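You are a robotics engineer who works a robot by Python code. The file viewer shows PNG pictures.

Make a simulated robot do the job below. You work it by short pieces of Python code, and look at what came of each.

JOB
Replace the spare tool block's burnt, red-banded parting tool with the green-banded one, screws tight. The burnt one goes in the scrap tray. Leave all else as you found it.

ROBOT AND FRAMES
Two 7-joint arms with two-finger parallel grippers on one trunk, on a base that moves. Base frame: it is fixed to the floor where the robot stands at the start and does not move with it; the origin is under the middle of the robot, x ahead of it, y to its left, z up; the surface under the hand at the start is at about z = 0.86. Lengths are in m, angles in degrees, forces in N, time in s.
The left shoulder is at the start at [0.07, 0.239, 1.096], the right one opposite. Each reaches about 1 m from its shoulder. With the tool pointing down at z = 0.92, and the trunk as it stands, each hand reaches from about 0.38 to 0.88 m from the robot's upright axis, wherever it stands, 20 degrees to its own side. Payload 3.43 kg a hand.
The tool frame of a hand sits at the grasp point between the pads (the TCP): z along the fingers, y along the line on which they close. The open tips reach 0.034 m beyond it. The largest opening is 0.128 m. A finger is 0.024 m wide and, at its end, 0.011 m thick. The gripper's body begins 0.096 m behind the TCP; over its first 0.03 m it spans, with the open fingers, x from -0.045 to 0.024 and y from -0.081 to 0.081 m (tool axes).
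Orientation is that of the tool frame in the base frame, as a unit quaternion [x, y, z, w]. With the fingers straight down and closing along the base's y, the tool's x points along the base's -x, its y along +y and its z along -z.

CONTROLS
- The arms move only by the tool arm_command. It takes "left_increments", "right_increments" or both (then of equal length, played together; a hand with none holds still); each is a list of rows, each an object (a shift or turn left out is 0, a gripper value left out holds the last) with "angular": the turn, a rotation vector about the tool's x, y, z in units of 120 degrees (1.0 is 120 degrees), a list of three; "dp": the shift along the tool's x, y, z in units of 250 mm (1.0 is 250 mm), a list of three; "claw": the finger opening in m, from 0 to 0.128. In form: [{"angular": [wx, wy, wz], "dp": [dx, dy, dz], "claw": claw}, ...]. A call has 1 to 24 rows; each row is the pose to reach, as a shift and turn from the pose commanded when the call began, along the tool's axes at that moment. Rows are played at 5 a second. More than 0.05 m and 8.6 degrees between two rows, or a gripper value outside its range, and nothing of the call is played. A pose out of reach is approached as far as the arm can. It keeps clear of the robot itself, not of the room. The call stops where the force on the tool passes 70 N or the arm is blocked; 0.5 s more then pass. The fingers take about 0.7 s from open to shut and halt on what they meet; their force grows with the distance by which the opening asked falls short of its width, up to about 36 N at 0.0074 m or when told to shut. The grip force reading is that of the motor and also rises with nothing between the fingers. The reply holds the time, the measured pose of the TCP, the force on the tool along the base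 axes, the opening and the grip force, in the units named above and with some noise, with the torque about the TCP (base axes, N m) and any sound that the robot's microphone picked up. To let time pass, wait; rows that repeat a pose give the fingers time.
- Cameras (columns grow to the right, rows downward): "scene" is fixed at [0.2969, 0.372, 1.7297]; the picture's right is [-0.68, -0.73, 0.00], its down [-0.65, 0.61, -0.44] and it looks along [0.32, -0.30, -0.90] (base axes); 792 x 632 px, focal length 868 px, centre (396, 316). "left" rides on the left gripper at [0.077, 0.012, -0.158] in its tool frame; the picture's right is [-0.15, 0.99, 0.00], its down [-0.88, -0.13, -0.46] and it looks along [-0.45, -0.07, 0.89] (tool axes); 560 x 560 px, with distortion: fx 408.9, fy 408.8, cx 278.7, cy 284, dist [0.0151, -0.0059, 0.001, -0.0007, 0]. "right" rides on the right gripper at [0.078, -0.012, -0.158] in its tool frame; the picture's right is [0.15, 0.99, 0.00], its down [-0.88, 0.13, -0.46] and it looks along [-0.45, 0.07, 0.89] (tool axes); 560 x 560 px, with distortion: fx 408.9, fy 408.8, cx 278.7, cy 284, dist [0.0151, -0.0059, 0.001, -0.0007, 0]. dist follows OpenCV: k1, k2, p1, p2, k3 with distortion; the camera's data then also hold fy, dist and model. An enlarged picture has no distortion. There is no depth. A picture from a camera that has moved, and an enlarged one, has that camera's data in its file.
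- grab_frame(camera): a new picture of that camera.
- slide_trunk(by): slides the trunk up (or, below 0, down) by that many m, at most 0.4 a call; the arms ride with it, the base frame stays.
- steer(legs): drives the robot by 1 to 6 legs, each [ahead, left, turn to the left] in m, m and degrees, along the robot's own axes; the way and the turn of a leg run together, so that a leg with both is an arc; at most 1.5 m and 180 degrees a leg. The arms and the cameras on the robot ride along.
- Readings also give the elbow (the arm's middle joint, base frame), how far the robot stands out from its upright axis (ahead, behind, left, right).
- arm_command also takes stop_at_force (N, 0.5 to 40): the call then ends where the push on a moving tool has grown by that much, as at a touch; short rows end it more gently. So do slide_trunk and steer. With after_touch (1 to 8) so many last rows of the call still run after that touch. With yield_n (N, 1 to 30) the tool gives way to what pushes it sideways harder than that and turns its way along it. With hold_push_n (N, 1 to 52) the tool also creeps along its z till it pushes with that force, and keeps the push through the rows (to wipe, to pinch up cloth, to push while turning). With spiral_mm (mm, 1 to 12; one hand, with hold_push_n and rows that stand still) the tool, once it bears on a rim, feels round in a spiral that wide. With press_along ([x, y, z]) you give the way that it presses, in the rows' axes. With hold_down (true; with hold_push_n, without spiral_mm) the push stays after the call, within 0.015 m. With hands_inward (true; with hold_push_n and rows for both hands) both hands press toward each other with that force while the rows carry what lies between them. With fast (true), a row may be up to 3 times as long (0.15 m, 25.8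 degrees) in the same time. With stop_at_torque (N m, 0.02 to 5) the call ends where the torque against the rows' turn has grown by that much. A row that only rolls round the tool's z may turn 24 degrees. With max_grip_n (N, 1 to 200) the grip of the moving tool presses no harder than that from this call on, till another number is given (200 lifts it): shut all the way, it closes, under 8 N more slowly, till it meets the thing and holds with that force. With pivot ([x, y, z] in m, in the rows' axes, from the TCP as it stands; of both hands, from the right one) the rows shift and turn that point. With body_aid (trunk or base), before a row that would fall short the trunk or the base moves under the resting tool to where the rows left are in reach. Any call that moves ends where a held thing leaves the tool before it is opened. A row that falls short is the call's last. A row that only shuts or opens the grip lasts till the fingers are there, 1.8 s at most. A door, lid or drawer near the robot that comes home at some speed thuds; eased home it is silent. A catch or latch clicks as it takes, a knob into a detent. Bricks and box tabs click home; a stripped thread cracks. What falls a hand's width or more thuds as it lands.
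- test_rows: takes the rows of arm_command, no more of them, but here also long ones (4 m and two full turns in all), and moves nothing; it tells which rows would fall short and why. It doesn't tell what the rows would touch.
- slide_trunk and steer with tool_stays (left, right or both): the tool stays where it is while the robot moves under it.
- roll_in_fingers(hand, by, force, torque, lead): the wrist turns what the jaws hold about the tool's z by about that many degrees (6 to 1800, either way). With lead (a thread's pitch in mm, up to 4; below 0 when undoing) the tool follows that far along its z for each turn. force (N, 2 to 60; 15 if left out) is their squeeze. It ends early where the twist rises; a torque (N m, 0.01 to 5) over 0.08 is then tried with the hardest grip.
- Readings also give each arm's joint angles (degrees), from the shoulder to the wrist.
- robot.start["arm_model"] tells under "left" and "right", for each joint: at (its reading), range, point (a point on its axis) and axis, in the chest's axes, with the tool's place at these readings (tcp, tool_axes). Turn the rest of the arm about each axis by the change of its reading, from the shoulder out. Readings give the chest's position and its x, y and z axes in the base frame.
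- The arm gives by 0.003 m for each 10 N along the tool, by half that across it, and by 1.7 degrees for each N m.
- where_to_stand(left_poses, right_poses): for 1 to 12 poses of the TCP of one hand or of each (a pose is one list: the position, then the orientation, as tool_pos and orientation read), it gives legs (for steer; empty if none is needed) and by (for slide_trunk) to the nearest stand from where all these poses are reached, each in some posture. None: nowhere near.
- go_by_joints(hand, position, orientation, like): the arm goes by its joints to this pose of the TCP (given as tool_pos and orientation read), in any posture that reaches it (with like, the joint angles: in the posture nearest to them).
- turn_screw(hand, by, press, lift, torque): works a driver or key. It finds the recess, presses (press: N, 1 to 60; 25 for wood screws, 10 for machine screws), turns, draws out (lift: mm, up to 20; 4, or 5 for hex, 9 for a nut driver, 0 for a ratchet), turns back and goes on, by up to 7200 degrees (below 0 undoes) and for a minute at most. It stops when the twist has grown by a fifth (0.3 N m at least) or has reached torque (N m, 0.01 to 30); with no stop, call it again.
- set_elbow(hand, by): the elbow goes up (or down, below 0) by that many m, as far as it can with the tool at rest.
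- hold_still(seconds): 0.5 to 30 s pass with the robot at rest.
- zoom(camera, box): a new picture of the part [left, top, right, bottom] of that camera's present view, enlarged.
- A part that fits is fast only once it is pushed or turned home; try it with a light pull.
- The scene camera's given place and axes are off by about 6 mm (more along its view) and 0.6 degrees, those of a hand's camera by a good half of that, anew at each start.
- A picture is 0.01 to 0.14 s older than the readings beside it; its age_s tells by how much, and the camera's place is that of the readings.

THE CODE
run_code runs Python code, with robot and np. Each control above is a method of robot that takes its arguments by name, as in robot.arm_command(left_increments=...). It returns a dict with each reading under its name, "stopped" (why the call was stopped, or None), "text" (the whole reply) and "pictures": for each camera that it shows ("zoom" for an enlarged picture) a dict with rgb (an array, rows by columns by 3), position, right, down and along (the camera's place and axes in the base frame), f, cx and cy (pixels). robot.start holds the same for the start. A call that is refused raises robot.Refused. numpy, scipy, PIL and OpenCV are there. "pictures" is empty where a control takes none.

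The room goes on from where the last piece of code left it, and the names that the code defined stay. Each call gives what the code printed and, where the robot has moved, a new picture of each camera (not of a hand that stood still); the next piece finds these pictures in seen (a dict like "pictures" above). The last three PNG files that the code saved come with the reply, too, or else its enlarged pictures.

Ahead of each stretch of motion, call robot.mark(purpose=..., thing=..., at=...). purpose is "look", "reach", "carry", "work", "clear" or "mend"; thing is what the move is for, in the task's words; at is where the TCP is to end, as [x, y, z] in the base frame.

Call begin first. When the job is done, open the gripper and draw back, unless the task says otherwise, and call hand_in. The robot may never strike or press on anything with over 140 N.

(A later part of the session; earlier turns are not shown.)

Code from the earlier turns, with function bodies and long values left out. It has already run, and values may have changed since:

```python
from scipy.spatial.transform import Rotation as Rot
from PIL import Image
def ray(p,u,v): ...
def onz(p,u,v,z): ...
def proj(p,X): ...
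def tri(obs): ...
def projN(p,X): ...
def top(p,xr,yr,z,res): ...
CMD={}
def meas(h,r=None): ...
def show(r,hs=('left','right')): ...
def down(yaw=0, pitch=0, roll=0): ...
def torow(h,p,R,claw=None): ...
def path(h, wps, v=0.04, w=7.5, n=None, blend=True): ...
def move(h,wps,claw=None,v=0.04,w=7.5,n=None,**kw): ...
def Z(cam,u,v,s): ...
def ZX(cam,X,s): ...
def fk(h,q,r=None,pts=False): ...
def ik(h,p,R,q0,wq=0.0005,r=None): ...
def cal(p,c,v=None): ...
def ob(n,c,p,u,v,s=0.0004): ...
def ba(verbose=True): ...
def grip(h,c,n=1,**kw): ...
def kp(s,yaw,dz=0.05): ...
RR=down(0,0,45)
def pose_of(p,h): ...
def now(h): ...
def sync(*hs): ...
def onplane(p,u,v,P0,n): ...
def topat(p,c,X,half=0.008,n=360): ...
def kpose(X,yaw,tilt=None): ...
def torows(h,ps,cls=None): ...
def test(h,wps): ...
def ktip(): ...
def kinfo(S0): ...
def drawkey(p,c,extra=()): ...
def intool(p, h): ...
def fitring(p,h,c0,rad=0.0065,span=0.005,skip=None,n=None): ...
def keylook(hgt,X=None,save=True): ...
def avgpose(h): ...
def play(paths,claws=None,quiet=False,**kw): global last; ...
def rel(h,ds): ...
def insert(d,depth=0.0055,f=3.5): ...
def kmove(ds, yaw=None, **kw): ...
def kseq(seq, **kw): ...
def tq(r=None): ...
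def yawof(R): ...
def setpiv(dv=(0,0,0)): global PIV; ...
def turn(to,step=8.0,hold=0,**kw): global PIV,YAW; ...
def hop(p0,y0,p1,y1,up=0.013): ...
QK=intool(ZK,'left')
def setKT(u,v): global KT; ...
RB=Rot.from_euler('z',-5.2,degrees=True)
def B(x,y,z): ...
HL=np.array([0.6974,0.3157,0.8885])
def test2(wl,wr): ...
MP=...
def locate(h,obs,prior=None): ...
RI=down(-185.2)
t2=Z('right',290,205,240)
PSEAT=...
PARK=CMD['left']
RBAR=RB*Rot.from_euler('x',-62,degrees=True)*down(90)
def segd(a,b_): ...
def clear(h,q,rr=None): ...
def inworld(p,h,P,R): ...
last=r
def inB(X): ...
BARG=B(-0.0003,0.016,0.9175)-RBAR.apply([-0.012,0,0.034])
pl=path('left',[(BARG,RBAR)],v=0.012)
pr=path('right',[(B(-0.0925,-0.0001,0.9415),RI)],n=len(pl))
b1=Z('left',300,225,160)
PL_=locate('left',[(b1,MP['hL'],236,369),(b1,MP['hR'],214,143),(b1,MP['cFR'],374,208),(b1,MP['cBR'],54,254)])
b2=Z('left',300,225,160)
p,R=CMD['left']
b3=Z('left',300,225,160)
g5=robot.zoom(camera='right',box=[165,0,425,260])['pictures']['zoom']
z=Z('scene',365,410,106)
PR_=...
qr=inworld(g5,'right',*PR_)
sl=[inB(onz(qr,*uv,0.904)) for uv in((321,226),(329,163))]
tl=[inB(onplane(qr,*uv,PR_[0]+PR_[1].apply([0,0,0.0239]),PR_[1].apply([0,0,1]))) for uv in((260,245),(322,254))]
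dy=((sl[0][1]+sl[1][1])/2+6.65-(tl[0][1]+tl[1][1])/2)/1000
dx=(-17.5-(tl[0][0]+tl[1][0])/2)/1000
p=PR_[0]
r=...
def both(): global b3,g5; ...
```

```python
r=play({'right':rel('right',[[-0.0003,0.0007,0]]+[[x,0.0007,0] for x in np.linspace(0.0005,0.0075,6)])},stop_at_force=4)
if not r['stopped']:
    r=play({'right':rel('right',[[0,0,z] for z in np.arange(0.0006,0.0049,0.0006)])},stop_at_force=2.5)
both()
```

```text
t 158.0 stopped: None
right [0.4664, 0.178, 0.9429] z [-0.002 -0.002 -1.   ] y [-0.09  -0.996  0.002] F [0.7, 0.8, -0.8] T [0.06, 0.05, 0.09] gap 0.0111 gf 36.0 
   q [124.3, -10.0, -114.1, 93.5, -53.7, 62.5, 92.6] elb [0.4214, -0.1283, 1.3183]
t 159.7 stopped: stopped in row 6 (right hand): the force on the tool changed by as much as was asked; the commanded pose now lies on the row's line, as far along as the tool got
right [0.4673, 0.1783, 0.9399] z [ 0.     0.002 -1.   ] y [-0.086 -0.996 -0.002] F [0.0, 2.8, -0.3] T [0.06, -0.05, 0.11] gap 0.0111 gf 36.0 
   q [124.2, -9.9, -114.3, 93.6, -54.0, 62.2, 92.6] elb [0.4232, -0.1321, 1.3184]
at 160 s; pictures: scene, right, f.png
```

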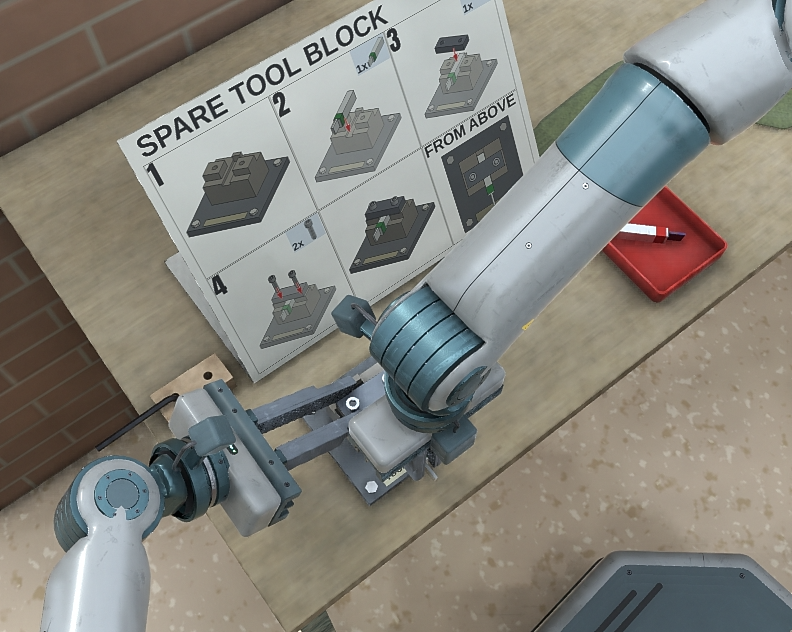

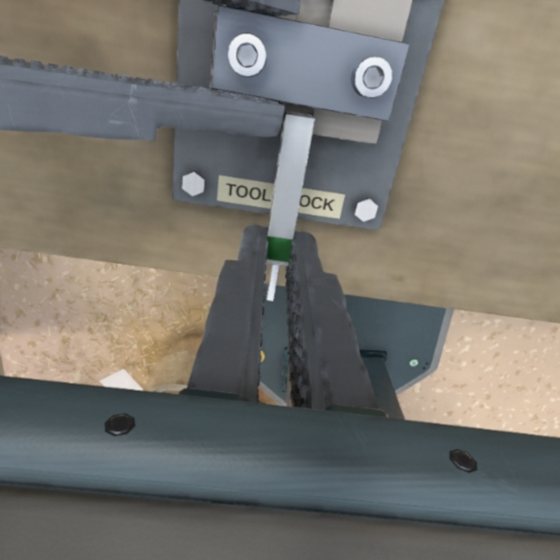

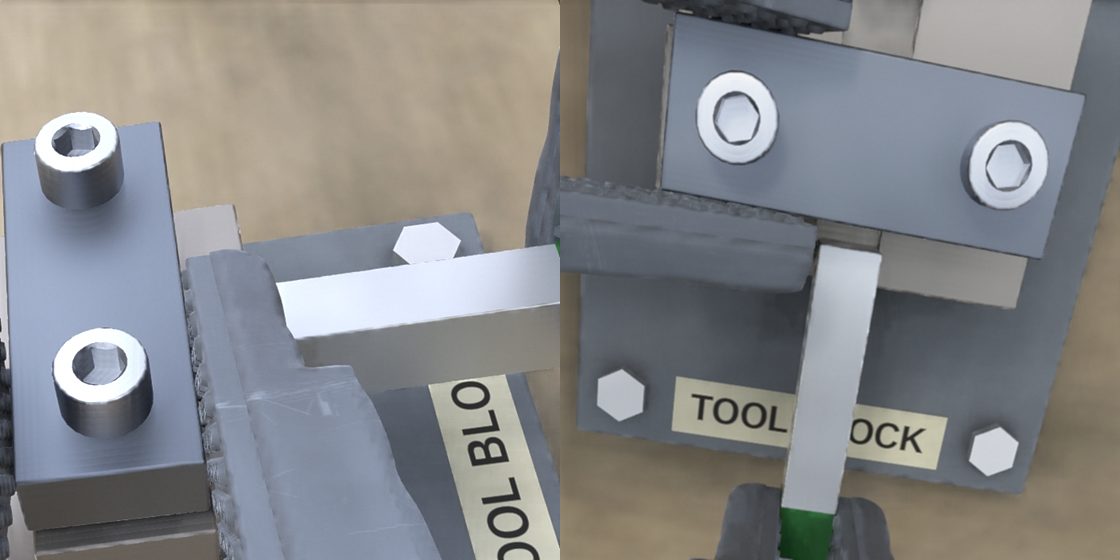

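```python
print(last['left_wrist_force'])
robot.mark(purpose='work',thing='green-banded parting tool to its stop',at=B(-0.038,0,0.940).tolist())
r=play({'right':rel('right',[[x,-0.0007,0.0002] for x in np.r_[np.arange(0.001,0.008,0.0015),np.arange(0.009,0.047,0.0022)]])},stop_at_force=6)
show(r,['left'])
both()
```

```text
[-0.2, 0.1, -1.5]
t 165.0 stopped: stopped in row 23 (right hand): the force on the tool changed by as much as was asked; the commanded pose now lies on the row's line, as far along as the tool got
right [0.5107, 0.175, 0.9411] z [-0.004  0.    -1.   ] y [-0.088 -0.996  0.   ] F [0.4, 1.8, -3.4] T [0.06, 0.1, 0.05] gap 0.0111 gf 35.8 
   q [121.4, -9.2, -115.1, 87.0, -54.0, 65.6, 86.8] elb [0.4343, -0.1353, 1.3]
t 165.0 stopped: stopped in row 23 (right hand): the force on the tool changed by as much as was asked; the commanded pose now lies on the row's line, as far along as the tool got
left [0.5527, 0.2135, 0.9458] z [-0.092 -0.878 -0.47 ] y [-0.995  0.102  0.003] F [1.0, 0.1, -1.7] T [-0.02, 0.0, -0.02] gap 0.0258 gf 36.4 
   q [90.1, 62.1, -95.6, 102.4, 148.6, -57.7, 102.2] elb [0.2934, 0.6072, 1.092]
at 165 s; pictures: scene, right, f.png
```

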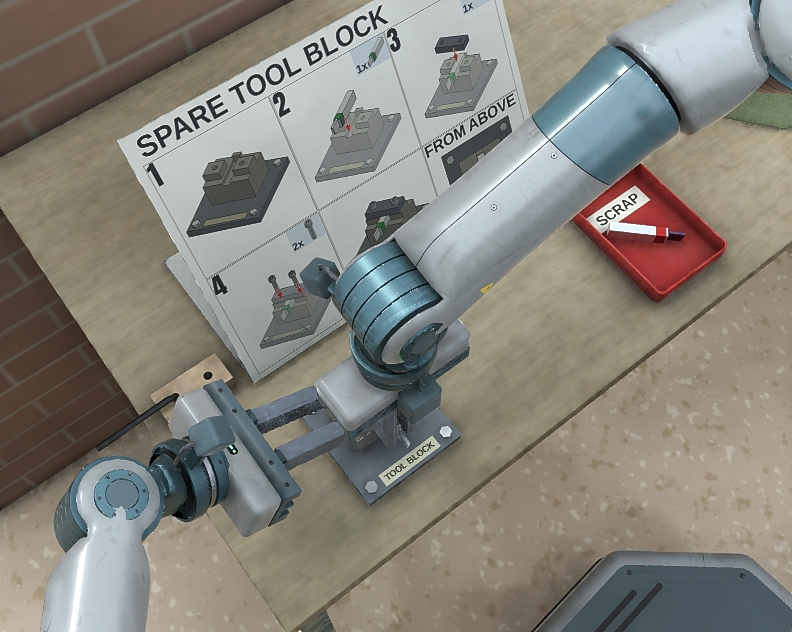

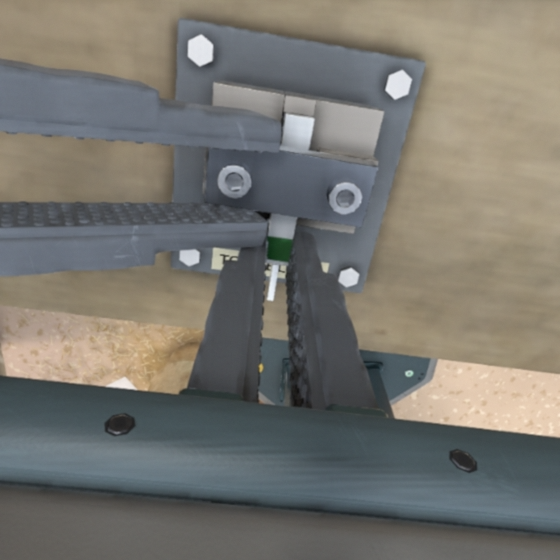

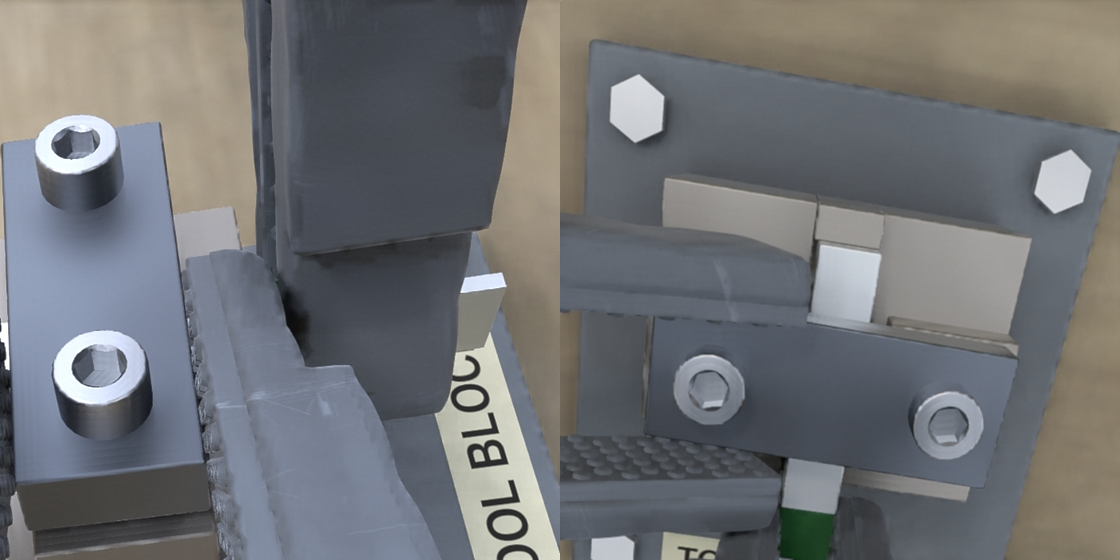

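```python
g6=Z('right',290,185,240);g7=Z('right',298,125,94)
PR_=locate('right',[(g5,MP['hL'],149,389),(g5,MP['hR'],389,425),(g5,MP['BL'],77,108),(g5,MP['BR'],502.5,181.5),(g5,MP['cBL'],105,178),(g5,MP['cBR'],470,238)])
qr=inworld(g5,'right',*PR_)
print([inB(onplane(qr,*uv,PR_[0]+PR_[1].apply([0,0,0.0239]),PR_[1].apply([0,0,1]))) for uv in((260,245),(321,254))])
print([inB(onz(qr,*uv,0.929)) for uv in((86,433),(425,487),(457,361))])
q=inworld(t2,'right',*PSEAT);print('old',[inB(onz(q,*uv,0.9165)) for uv in((261,104),(328,113))])
```

```text
hand in block frame mm [-38.6  -0.3 941.8] yaw 174.95 lean [-0.2  -0.02] res [ 0.1  0.  -0.2 -0.1 -0.   0.1 -0.  -0.1 -0.1 -0.   0.3  0.1]
[array([ 25.2,   5.4, 917.7]), array([ 25.3,  -6.2, 917.7])]
[array([-12.3,  33.9, 929. ]), array([-13.3, -33.9, 929. ]), array([ 11.7, -33.8, 929. ])]
old [array([ 24.9,   6. , 916.5]), array([ 25.1,  -6.2, 916.5])]
at 165 s; pictures: 351_zoom.png, 352_zoom.png
```

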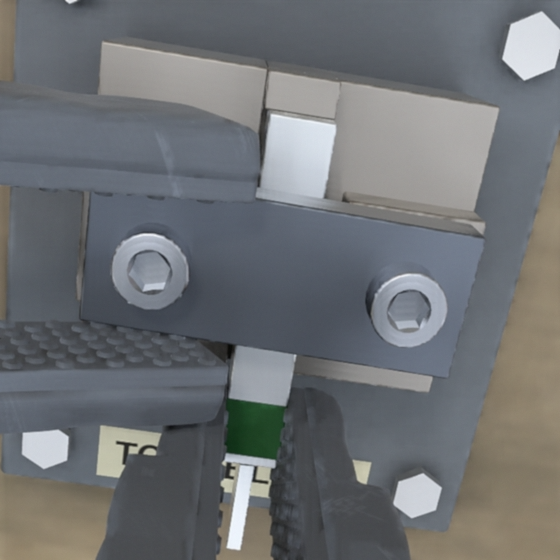

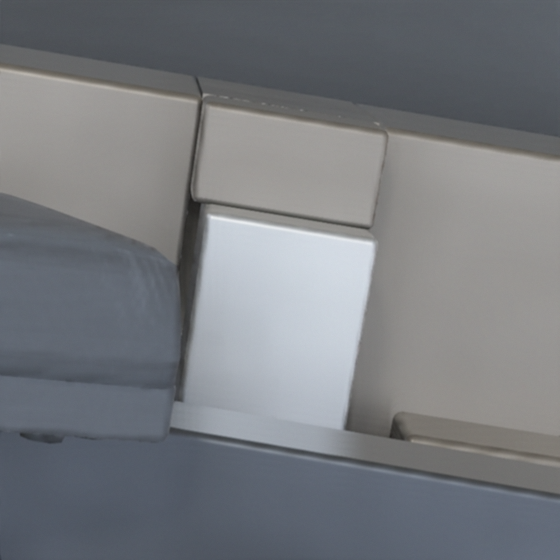

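```python
p,R=CMD['left'];piv=B(0,0.024,0.922);dR=Rot.from_euler('z',0.8,degrees=True)
pl=[(piv+Rot.from_euler('z',0.8*t,degrees=True).apply(p-piv)+[0,0,-0.0014*t],Rot.from_euler('z',0.8*t,degrees=True)*R) for t in(0.5,1,1)]
r=play({'left':pl,'right':rel('right',[[0,-0.0002,0.0007],[0.0001,-0.0004,0.0014],[0.0001,-0.0004,0.0014]])})
p,R=CMD['right']
robot.mark(purpose='clear',thing='green-banded parting tool',at=(p+RB.apply([-0.03,0,0.03])).tolist())
r=play({'right':[(p,R)]+path('right',[(p+RB.apply([-0.012,0,0.004]),R),(p+RB.apply([-0.03,0,0.03]),R)],v=0.014)},{'right':0.022})
show(r,['left'])
both()
```

```text
t 165.8 stopped: None
left [0.5522, 0.2135, 0.9452] z [-0.08  -0.881 -0.467] y [-0.996  0.088  0.004] F [-0.5, 0.6, 1.5] T [-0.07, 0.08, -0.04] gap 0.0258 gf 35.8 
   q [89.8, 62.4, -95.6, 102.7, 148.7, -56.9, 102.5] elb [0.2891, 0.6073, 1.0912]
right [0.5106, 0.1754, 0.9407] z [-0.002 -0.002 -1.   ] y [-0.094 -0.996  0.002] F [-2.3, -2.1, -1.9] T [-0.06, 0.09, -0.1] gap 0.0111 gf 36.0 
   q [121.3, -9.4, -115.3, 86.7, -54.0, 65.7, 86.9] elb [0.4365, -0.1333, 1.2984]
t 167.9 stopped: None
right [0.4796, 0.1798, 0.9681] z [-0.002 -0.002 -1.   ] y [-0.096 -0.995  0.002] F [0.6, 0.1, -0.1] T [-0.02, 0.02, 0.0] gap 0.0222 gf 0.1 
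   q [124.8, -9.3, -112.6, 89.9, -52.1, 66.5, 89.9] elb [0.4188, -0.1356, 1.3245]
t 167.9 stopped: None
left [0.5521, 0.213, 0.9435] z [-0.078 -0.881 -0.467] y [-0.996  0.087  0.002] F [-0.6, -1.9, 2.4] T [-0.12, -0.02, -0.01] gap 0.0258 gf 35.8 
   q [89.7, 62.4, -95.5, 102.8, 148.7, -56.8, 102.3] elb [0.2917, 0.6091, 1.0872]
at 168 s; pictures: scene, right, f.png
```

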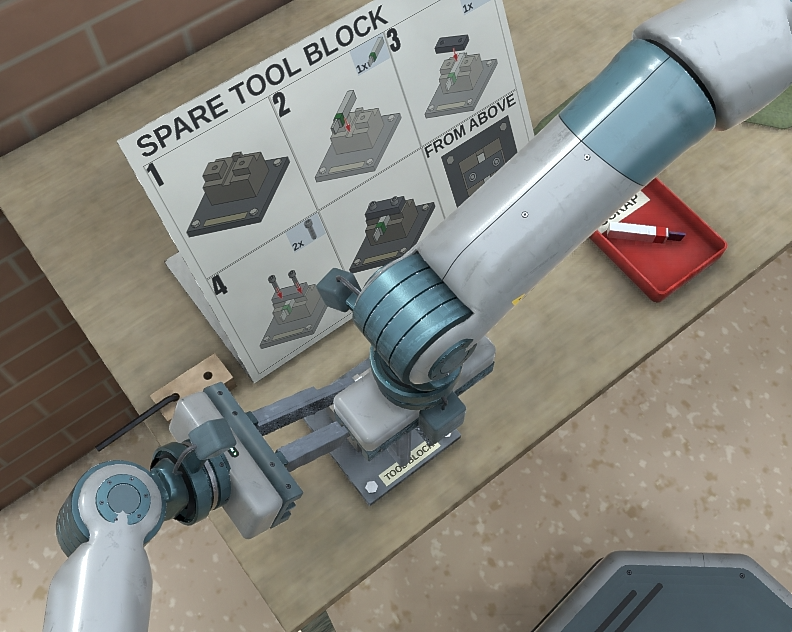

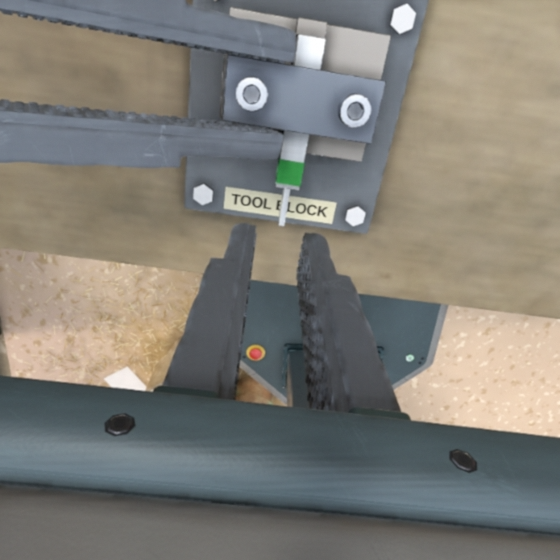

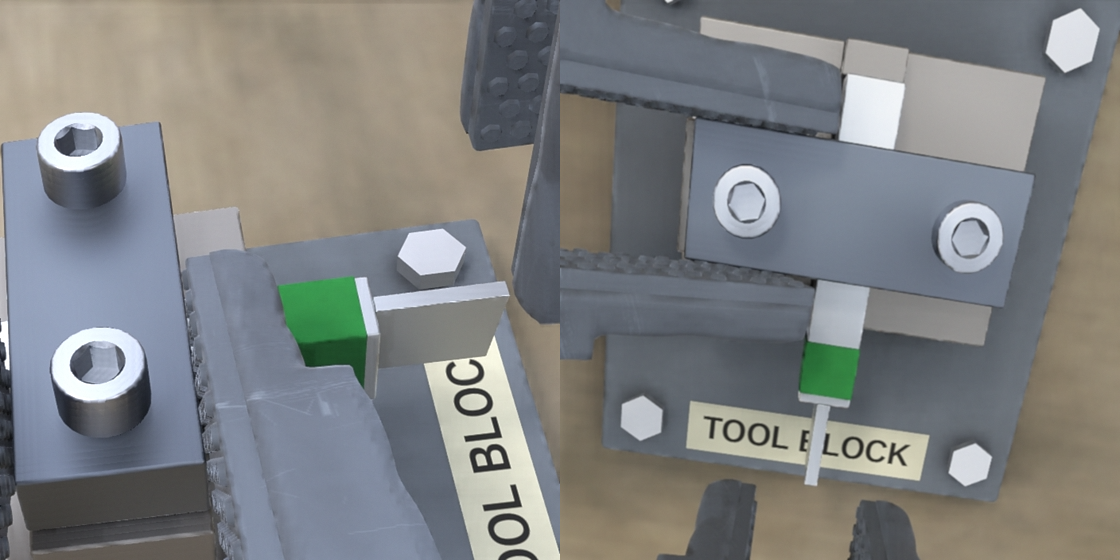

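```python
xL=Z('right',251,94,94);xR=Z('right',355,110,94)
PX=locate('right',[(g5,MP['hL'],187,202),(g5,MP['hR'],410,238),(g5,MP['FL'],82,418),(g5,MP['BR'],512.5,41),(g5,MP['FR'],410,465),(g5,MP['cBR'],484,77)])
p,R=CMD['left'];RK=down(85)
robot.mark(purpose='clear',thing='clamp bar',at=(p-R.apply([0,0,0.06])).tolist())
r=play({'left':[(p,R)]},{'left':0.037},quiet=True)
wl=[(p-R.apply([0,0,0.06]),R),([0.63,0.345,0.995],R*Rot.from_rotvec((R.inv()*RK).as_rotvec()*0.6)),(PARK[0]+[0,0,0.06],RK),(PARK[0]+[0,0,0.025],RK)]
wr=[([0.48,0.12,1.01],down(-170)),([0.48,0.0,1.04],down(-90,0,20)),([0.485,-0.09,1.046],RR)]
pl=path('left',wl,v=0.02,w=6);pr=path('right',wr,w=8.2);print(len(pl),len(pr))
robot.mark(purpose='reach',thing='hex key',at=PARK[0].tolist())
if test2(pl[1::2]+pl[-1:],pr[1::2]+pr[-1:]):
    r=play({'left':pl,'right':pr},{'right':0.034})
w4=Z('left',280,220,260);z=Z('scene',375,410,106);zk5=ZX('scene',HL+[0,0.03,0],106)
def hexview(p,h,P,X): return top(inworld(p,h,*P),(X[0]-0.008,X[0]+0.008),(X[1]-0.008,X[1]+0.008),X[2],0.016/560)[:560,:560]
Image.fromarray(np.hstack([hexview(xL,'right',PX,MP['hL']),hexview(xR,'right',PX,MP['hR']),w4['rgb']])).save('hex.png');Image.fromarray(z['rgb']).save('z1.png');Image.fromarray(zk5['rgb']).save('z2.png')
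```

```text
hand in block frame mm [-68.8   1.7 968.9] yaw 174.69 lean [ 0.03 -0.22] res [-0.1  0.  -0.1 -0.  -0.   0.  -0.1 -0.2  0.1 -0.2  0.2  0.3]
17 25
every row is in reach
t 176.0 stopped: None
left [0.7019, 0.3653, 0.9387] z [-0.001  0.001 -1.   ] y [-0.995  0.099  0.001] F [0.0, 0.0, -0.5] T [0.0, -0.02, 0.03] gap 0.0367 gf 0.1 
   q [108.8, 41.5, -111.1, 75.2, 105.5, -85.6, 114.3] elb [0.3919, 0.5085, 1.194]
right [0.4859, -0.0902, 1.0463] z [ 0.003  0.711 -0.704] y [0.001 0.704 0.711] F [0.3, 0.8, -0.3] T [0.01, 0.0, 0.04] gap 0.034 gf 0.0 
   q [103.2, 54.3, -86.2, 123.8, -59.5, 54.9, -112.9] elb [0.3421, -0.563, 1.1609]
at 176 s; pictures: scene, right, left, hex.png, z1.png, z2.png
```

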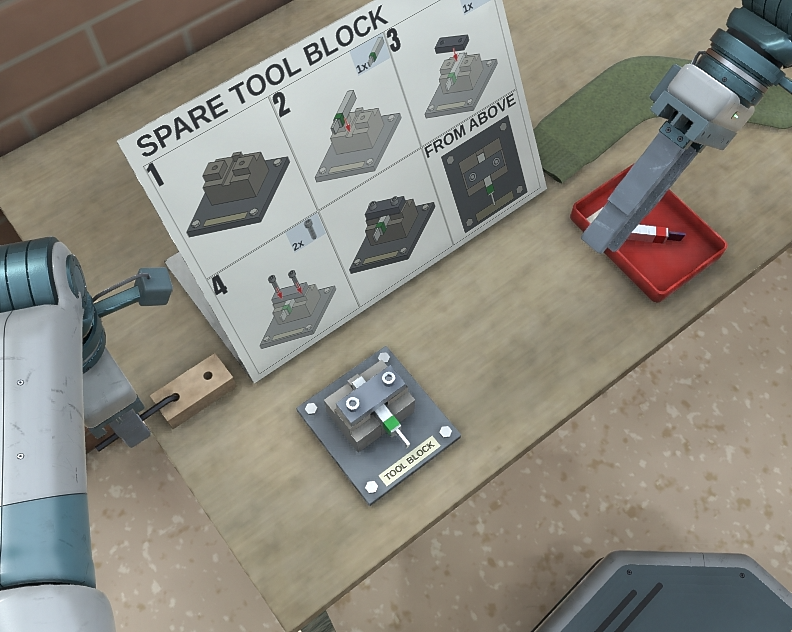

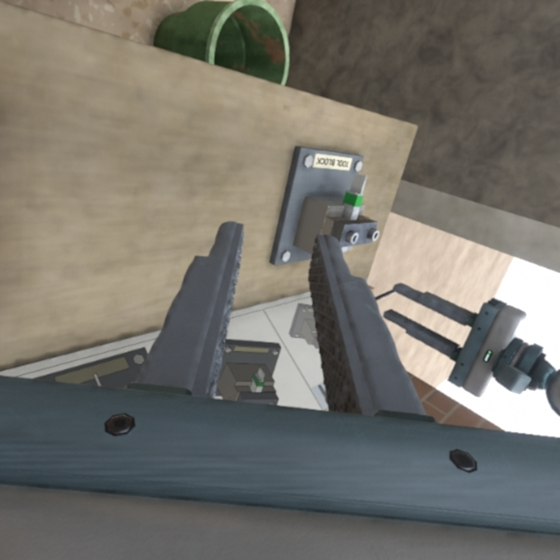

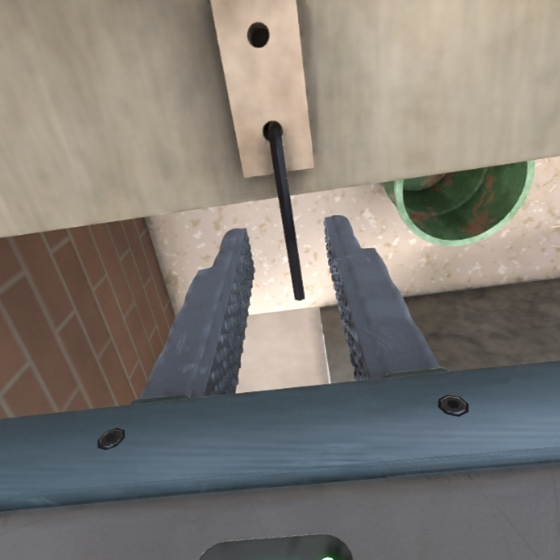

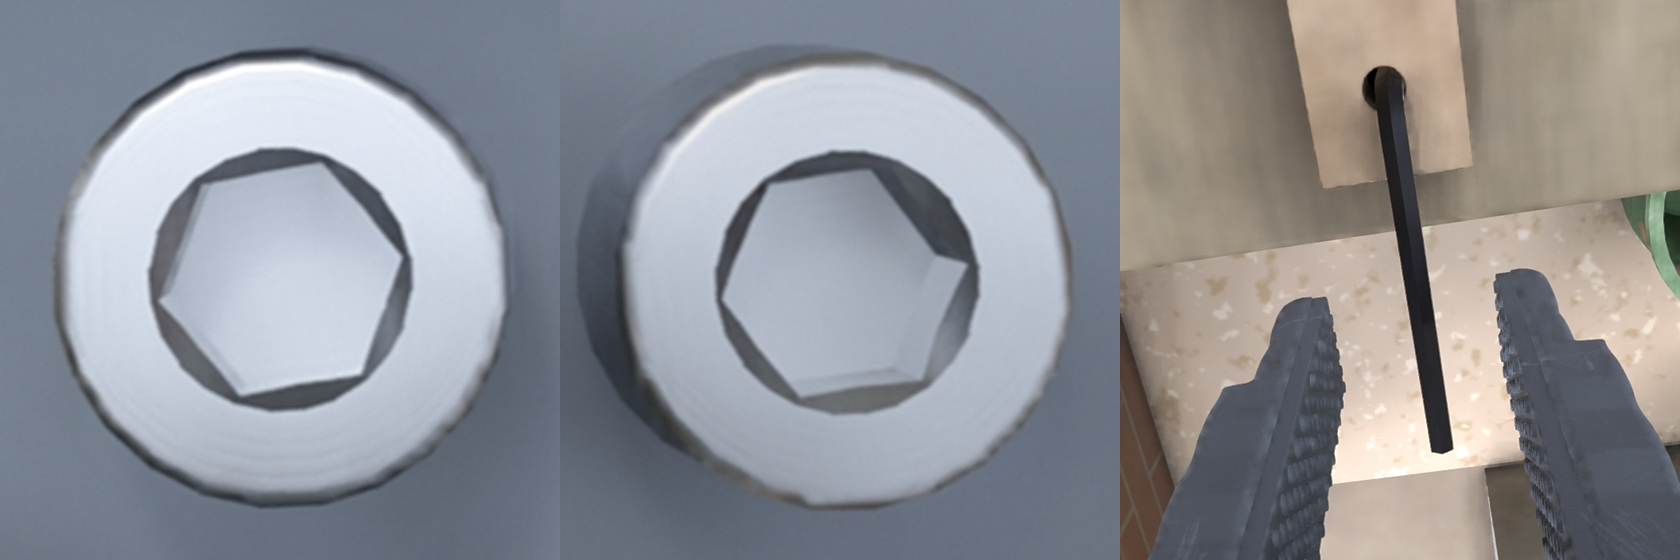

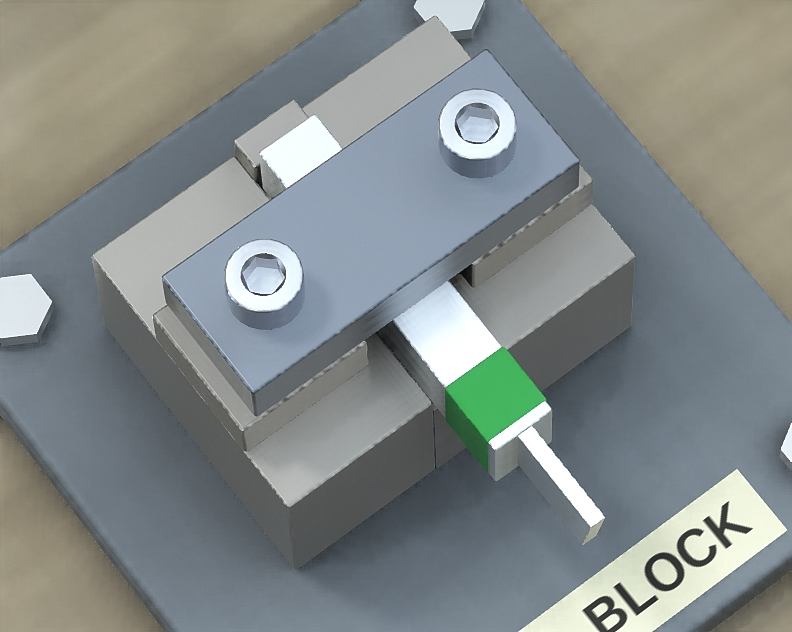

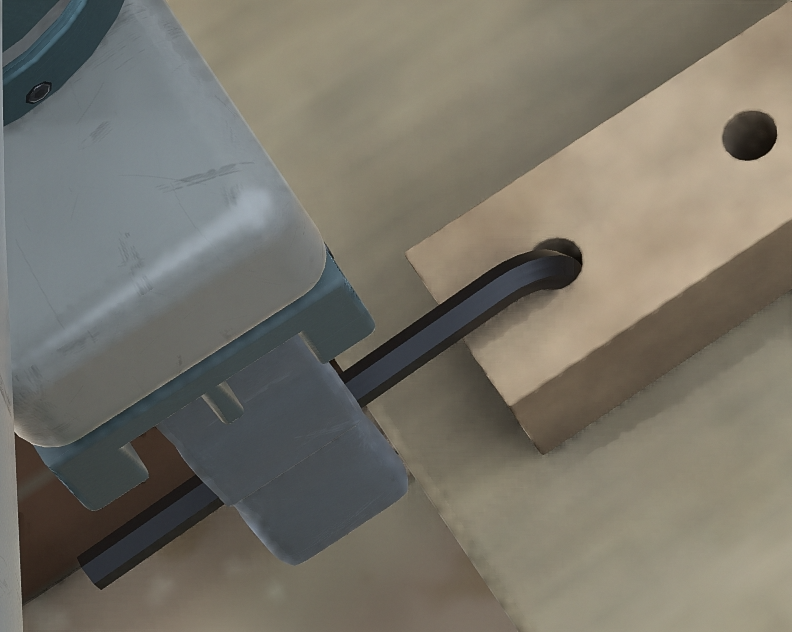

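```python
P,R=avgpose('left');ql=inworld(w4,'left',P,R);qs=cal(zk5,'scene')
o,d1=ray(ql,273,130);_,d2=ray(ql,321,445);n=np.cross(d1,d2)
A1=onplane(qs,90,573,o,n);A2=onplane(qs,490,289,o,n);print(A1,A2,(A2-A1)/np.linalg.norm(A2-A1))
a1=R.inv().apply(A1-P);a2=R.inv().apply(A2-P);u=(a2-a1)/np.linalg.norm(a2-a1);print(a1,a2,np.degrees(u))
print('hole',tri([(qs,555,263),(ql,264.5,87)]),onplane(intool(w4,'left'),321.5,454,a1-[0,0,0.0035],np.array([0,0,1.])))
```

```text
[0.7039 0.4062 0.8932] [0.6969 0.3267 0.8988] [-0.0871 -0.9937  0.0699]
[-0.0412  0.0016  0.0456] [0.0385 0.0007 0.0399] [57.144  -0.6718 -4.1131]
hole (array([0.6969, 0.3139, 0.8897]), [np.float64(0.0012783075614986844), np.float64(0.0012783075614987156)]) [-0.0378  0.0015  0.0421]
at 176 s; pictures: none, as the robot has not moved
```

```python
CMD['left']=(P,R)
Rn=R*Rot.from_euler('zy',[-0.6,3.5],degrees=True)
gpt=P+R.apply([0.0,0.0011,0.0455]);tp=gpt-Rn.apply([0,0,0.0194])
r=move('left',[(tp,Rn)],v=0.012,claw=0.022)
r=play({'left':[CMD['left']]*2},{'left':[0.013,0.0]},max_grip_n=200)
KT=np.array([0.0530,0.0003,0.0515])
if 0.003<r['left_finger_gap']<0.007:
    robot.mark(purpose='carry',thing='hex key to the left screw',at=kpose(MP['hL'],100)[0].tolist())
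    r=move('left',[(tp+[0,0,0.036],Rn)],v=0.007)
    z=ZX('scene',HL+[0,0.03,0],106)
```

```text
t 177.1 stopped: None
left [0.7, 0.3679, 0.911] z [-0.007 -0.058 -0.998] y [-0.996  0.091  0.002] F [0.3, -0.2, 0.4] T [0.02, 0.0, 0.0] gap 0.0217 gf 0.1 
   q [105.7, 43.0, -109.8, 75.0, 106.4, -83.0, 113.3] elb [0.3887, 0.5169, 1.174]
t 178.1 stopped: None
left [0.701, 0.3672, 0.9112] z [-0.008 -0.062 -0.998] y [-0.996  0.091  0.003] F [0.0, -0.3, -0.8] T [0.02, 0.03, 0.02] gap 0.0046 gf 35.9 
   q [105.6, 42.9, -109.8, 74.8, 106.6, -83.1, 113.2] elb [0.3892, 0.5132, 1.1752]
t 179.9 stopped: None
left [0.7017, 0.367, 0.9461] z [-0.008 -0.062 -0.998] y [-0.996  0.091  0.003] F [0.4, 0.9, -0.5] T [-0.04, 0.01, -0.02] gap 0.0046 gf 35.6 
   q [108.0, 42.6, -108.3, 73.8, 107.4, -86.7, 112.9] elb [0.3877, 0.5128, 1.1913]
at 180 s; pictures: scene, left, 376_zoom.png
```

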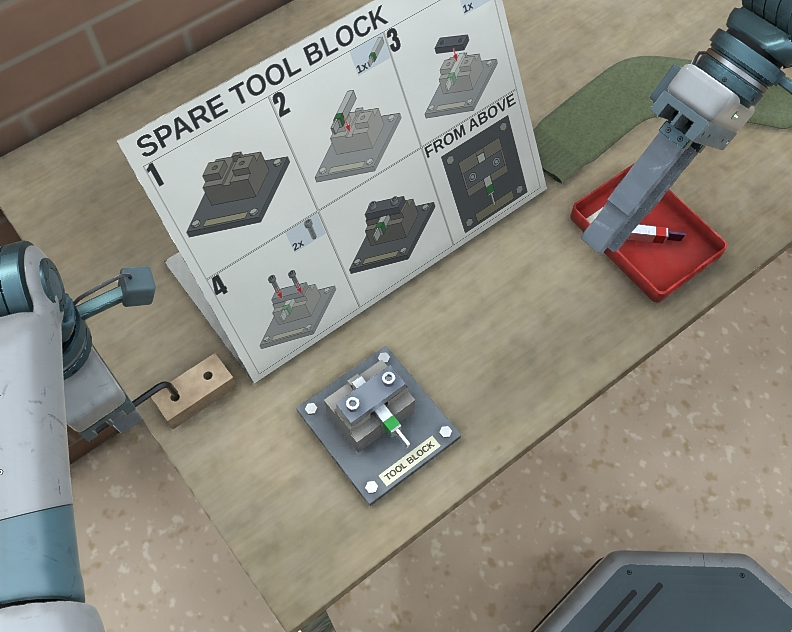

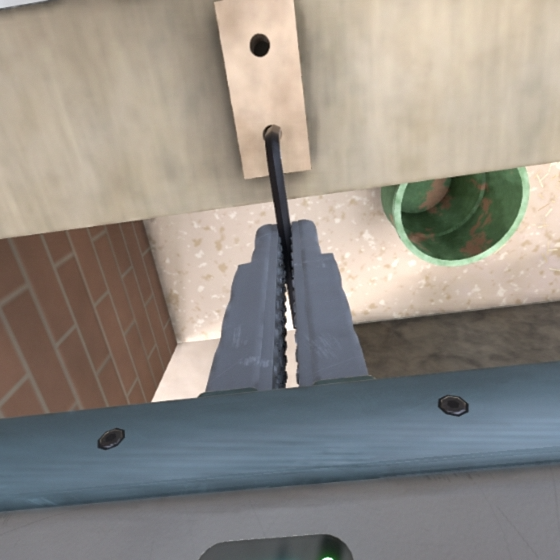

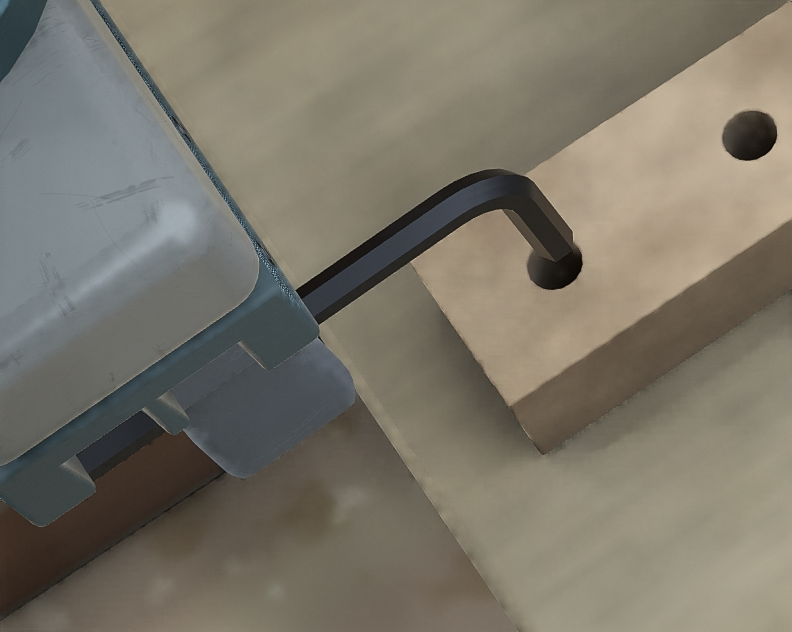

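```python
SL=MP['hL'].copy();SR=MP['hR'].copy()
wl=[kpose([0.675,0.31,0.93],87),kpose([0.60,0.27,0.96],94),kpose(SL+[0,0.008,0.022],100),kpose(SL+[0,0,0.005],100)]
r=move('left',wl,v=0.022);YAW=100.0
d=keylook(0.005,SL);kinfo(SL)
k2=ZX('right',SL+[0,0.02,0.015],110);ks=ZX('scene',SL+[0,0.02,0.015],106)
Image.fromarray(k2['rgb']).save('z1.png');Image.fromarray(ks['rgb']).save('z2.png')
```

```text
t 182.9 stopped: None
left [0.5444, 0.2454, 0.9918] z [-0.001 -0.002 -1.   ] y [-0.985 -0.173  0.002] F [0.2, 0.0, -0.2] T [0.0, 0.03, -0.03] gap 0.0046 gf 36.2 
   q [120.2, 45.1, -109.9, 111.3, 110.3, -84.6, 160.9] elb [0.3465, 0.526, 1.2499]
socket - tip (tool axes, mm) [0.35 1.55 5.  ] score 0.79
tip-screw mm [ 0.8  -0.06  3.78] yaw 99.87 lean [-0.07 -0.03]
at 183 s; pictures: scene, left, f.png, z1.png, z2.png
```

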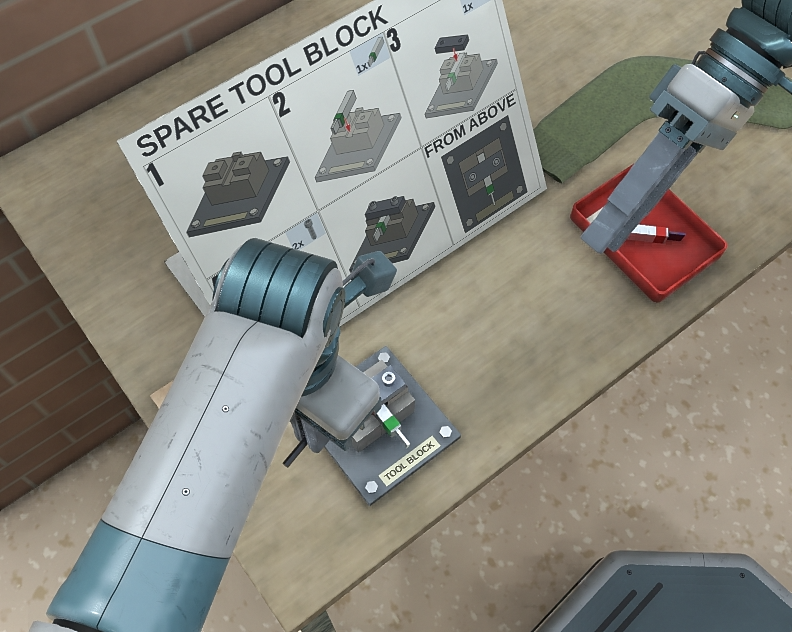

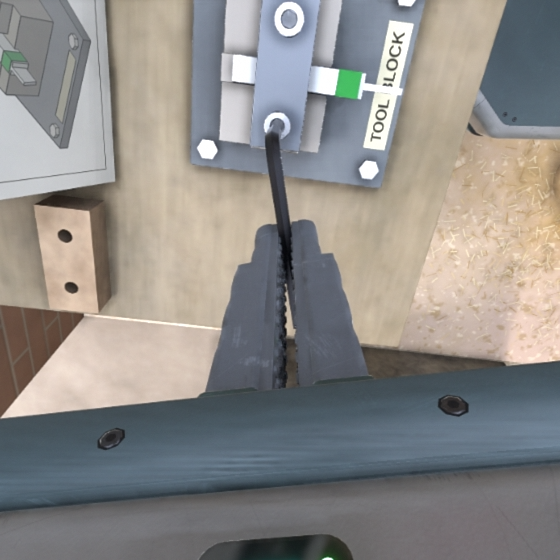

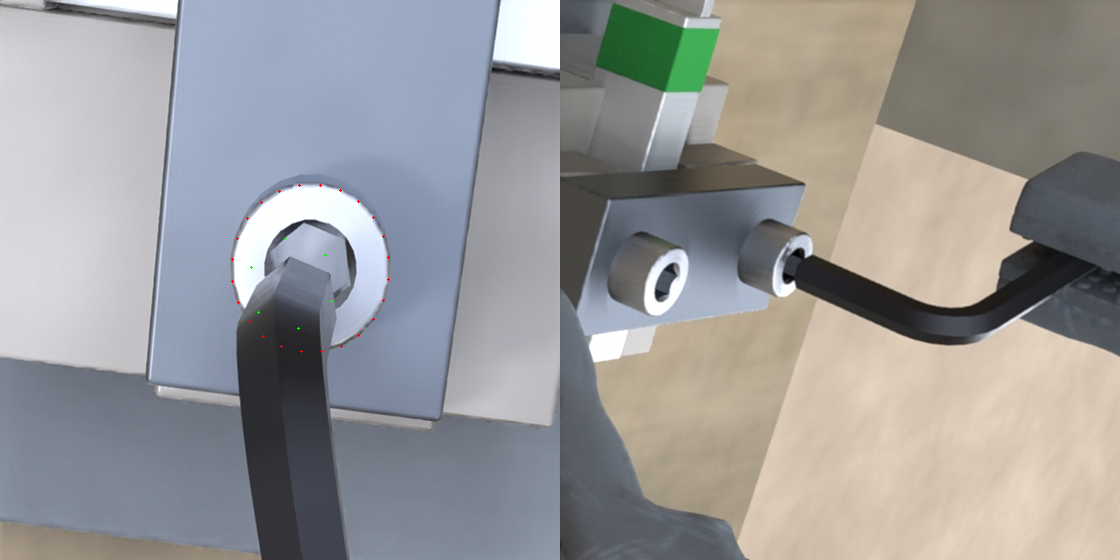

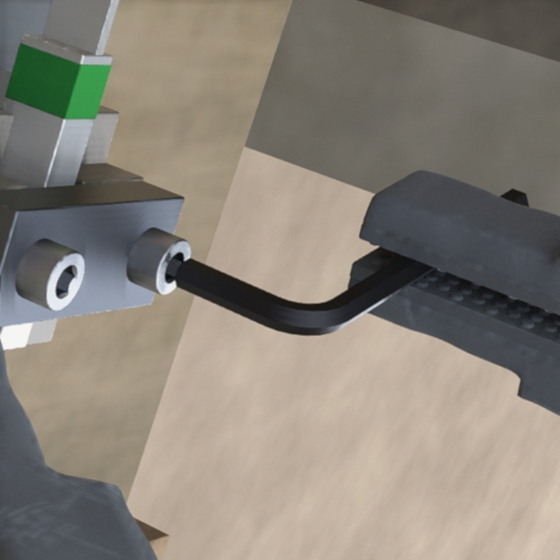

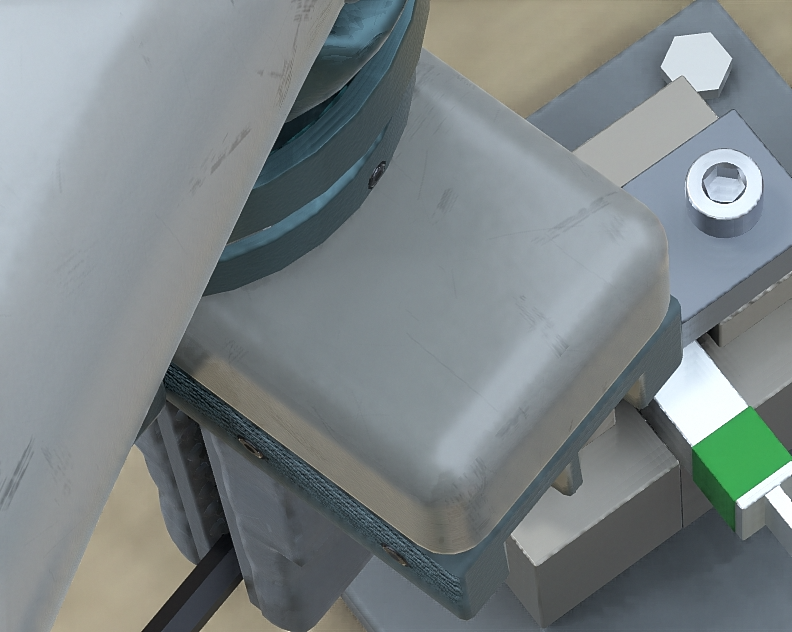

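```python
sl_=seen['left'];kz=Z('left',272,128,94)
P,R=locate('left',[(kz,MP['hL'],310.5,265),(sl_,MP['hR'],289,18.5),(sl_,MP['BL'],207,149),(sl_,MP['FL'],369,170)],CMD['left'])
qr=cal(k2,'right');off=np.array([174,267])-proj(qr,SL);qr['cx']+=off[0];qr['cy']+=off[1]
o,dd=ray(QK,290,257)
for z in(0.050,0.0515,0.053,0.0545):
    k=o+dd*(z-o[2])/dd[2]-[0.00346,0,0];X=P+R.apply(k)
    print(z,k,((X-SL)*1000).round(1),proj(qr,X).round(1),[proj(qr,P+R.apply(k+[0.00346*np.cos(a),0.00346*np.sin(a),0])).round() for a in np.radians([-60,0,60])],proj(qr,P+R.apply(k+[-0.0027,0,-0.0294])).round(),proj(qr,P+R.apply(k+[-0.04,0,-0.032])).round(),proj(qr,P+R.apply(k+[-0.092,0,-0.032])).round())
Image.fromarray(k2['rgb'][170:370,110:550]).resize((1320,600),Image.BICUBIC).point(lambda v:int(255*(v/255)**0.6)).save('z1.png')
```

```text
hand in block frame mm [-12.3  74.5 991. ] yaw 99.92 lean [ 0.18 -0.03] res [ 0.1  0.1  0.2  0.  -0.  -0.  -0.2 -0.1]
0.05 [0.0517 0.0005 0.05  ] [1.1 2.3 4. ] [193.7 276.3] [array([187., 291.]), array([185., 281.]), array([191., 267.])] [317. 320.] [415. 270.] [523. 201.]
0.0515 [0.0516 0.0005 0.0515] [1.1 2.5 2.5] [188.3 273.9] [array([182., 288.]), array([179., 279.]), array([186., 264.])] [311. 318.] [409. 267.] [518. 199.]
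0.053 [0.0514 0.0004 0.053 ] [1.1 2.7 1. ] [182.9 271.5] [array([176., 286.]), array([174., 276.]), array([181., 262.])] [306. 315.] [403. 265.] [512. 197.]
0.0545 [0.0513 0.0004 0.0545] [ 1.2  2.8 -0.5] [177.6 269.2] [array([171., 284.]), array([169., 274.]), array([175., 260.])] [300. 312.] [398. 263.] [506. 195.]
at 183 s; pictures: z1.png
```

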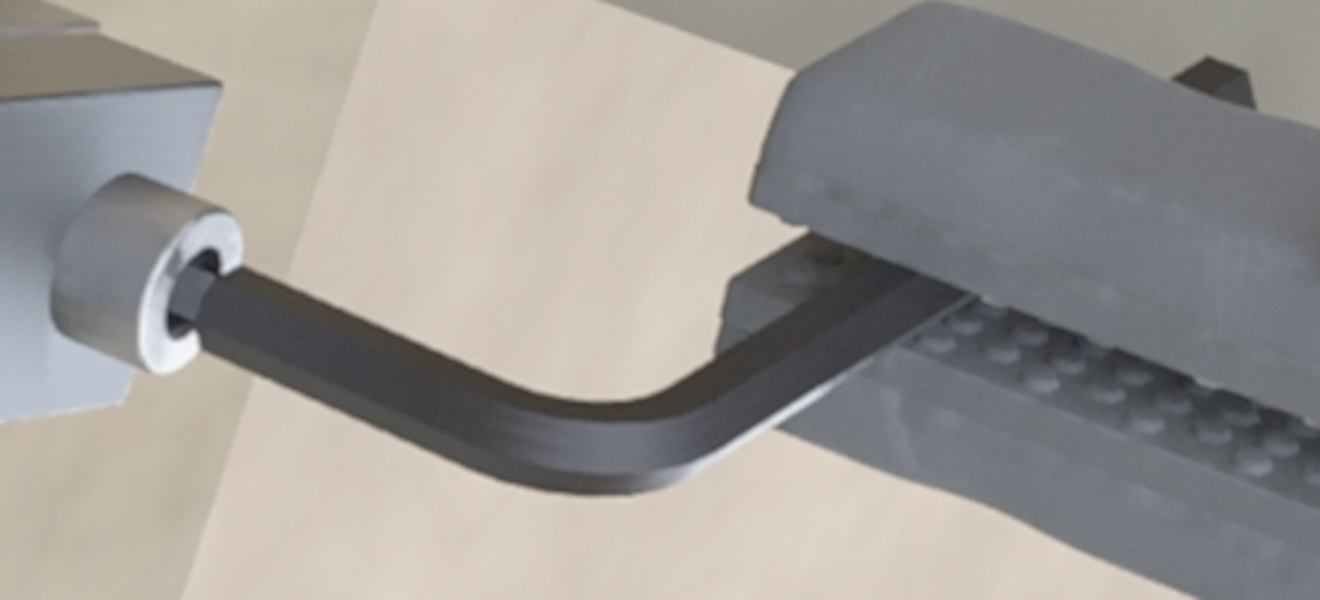

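```python
KT=np.array([0.0514,0.0004,0.0527]);setKT(290,257)
d=keylook(0.0013)*1000
robot.mark(purpose='work',thing='left screw',at=kpose(SL-[0,0,0.005],-185)[0].tolist())
r=kseq([(d[0]*.6,d[1]*.6,0,0),(d[0],d[1],0.2,0),(d[0],d[1],0.9,0),(d[0],d[1],1.6,0),(d[0],d[1],2.1,2),(d[0],d[1],2.6,-2),(d[0],d[1],2.9,0)])
d=keylook(-0.001,SL);kinfo(SL)
```

```text
KT [0.0514 0.0005 0.0527]
socket - tip (tool axes, mm) [2.1  1.48 1.3 ] score 0.64
t 184.7 stopped: None
left [0.5432, 0.246, 0.9898] z [ 0.004 -0.001 -1.   ] y [-0.985 -0.17  -0.004] F [-1.2, 0.5, 5.5] T [-0.15, 0.01, 0.03] gap 0.0046 gf 35.7 
   q [120.0, 45.2, -109.7, 111.7, 109.8, -84.4, 161.3] elb [0.3466, 0.5278, 1.2455]
socket - tip (tool axes, mm) [ 1.61  0.3  -1.  ] score 0.59
tip-screw mm [-1.71 -0.3   0.68] yaw 99.79 lean [ 0.14 -0.08]
at 185 s; pictures: scene, f.png
```

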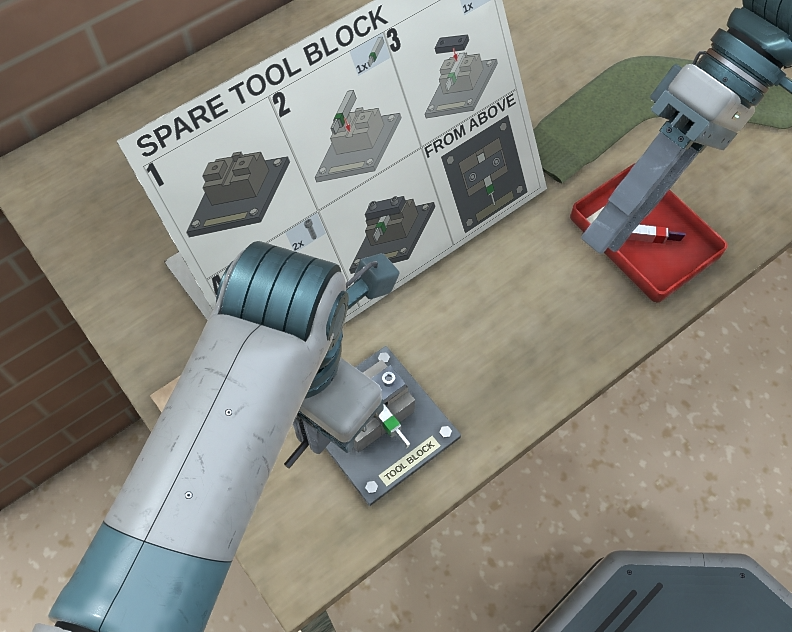

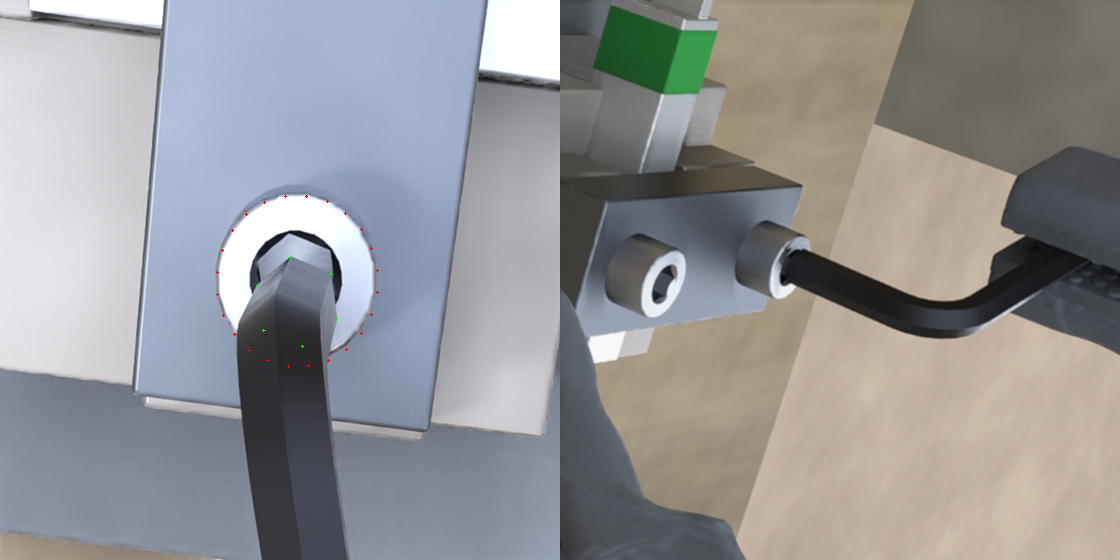

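```python
r=kseq([(0.6,0.2,-1.0,0),(1.3,0.3,-1.0,0),(1.8,0.35,-0.8,1.5),(1.9,0.35,-0.3,-1.5),(1.8,0.35,0.2,0)])
d=keylook(-0.001,SL);kinfo(SL)
```

```text
t 186.0 stopped: None
left [0.5431, 0.2441, 0.9893] z [ 0.002  0.009 -1.   ] y [-0.984 -0.176 -0.004] F [-1.0, 0.4, 0.8] T [0.09, 0.0, 0.0] gap 0.0046 gf 36.3 
   q [119.9, 44.5, -109.7, 111.6, 109.8, -84.8, 162.0] elb [0.3516, 0.522, 1.251]
socket - tip (tool axes, mm) [-0.3  -0.09 -1.  ] score 0.74
tip-screw mm [-0.27 -2.53 -1.32] yaw 99.98 lean [-0.01  0.56]
at 186 s; pictures: scene, f.png
```

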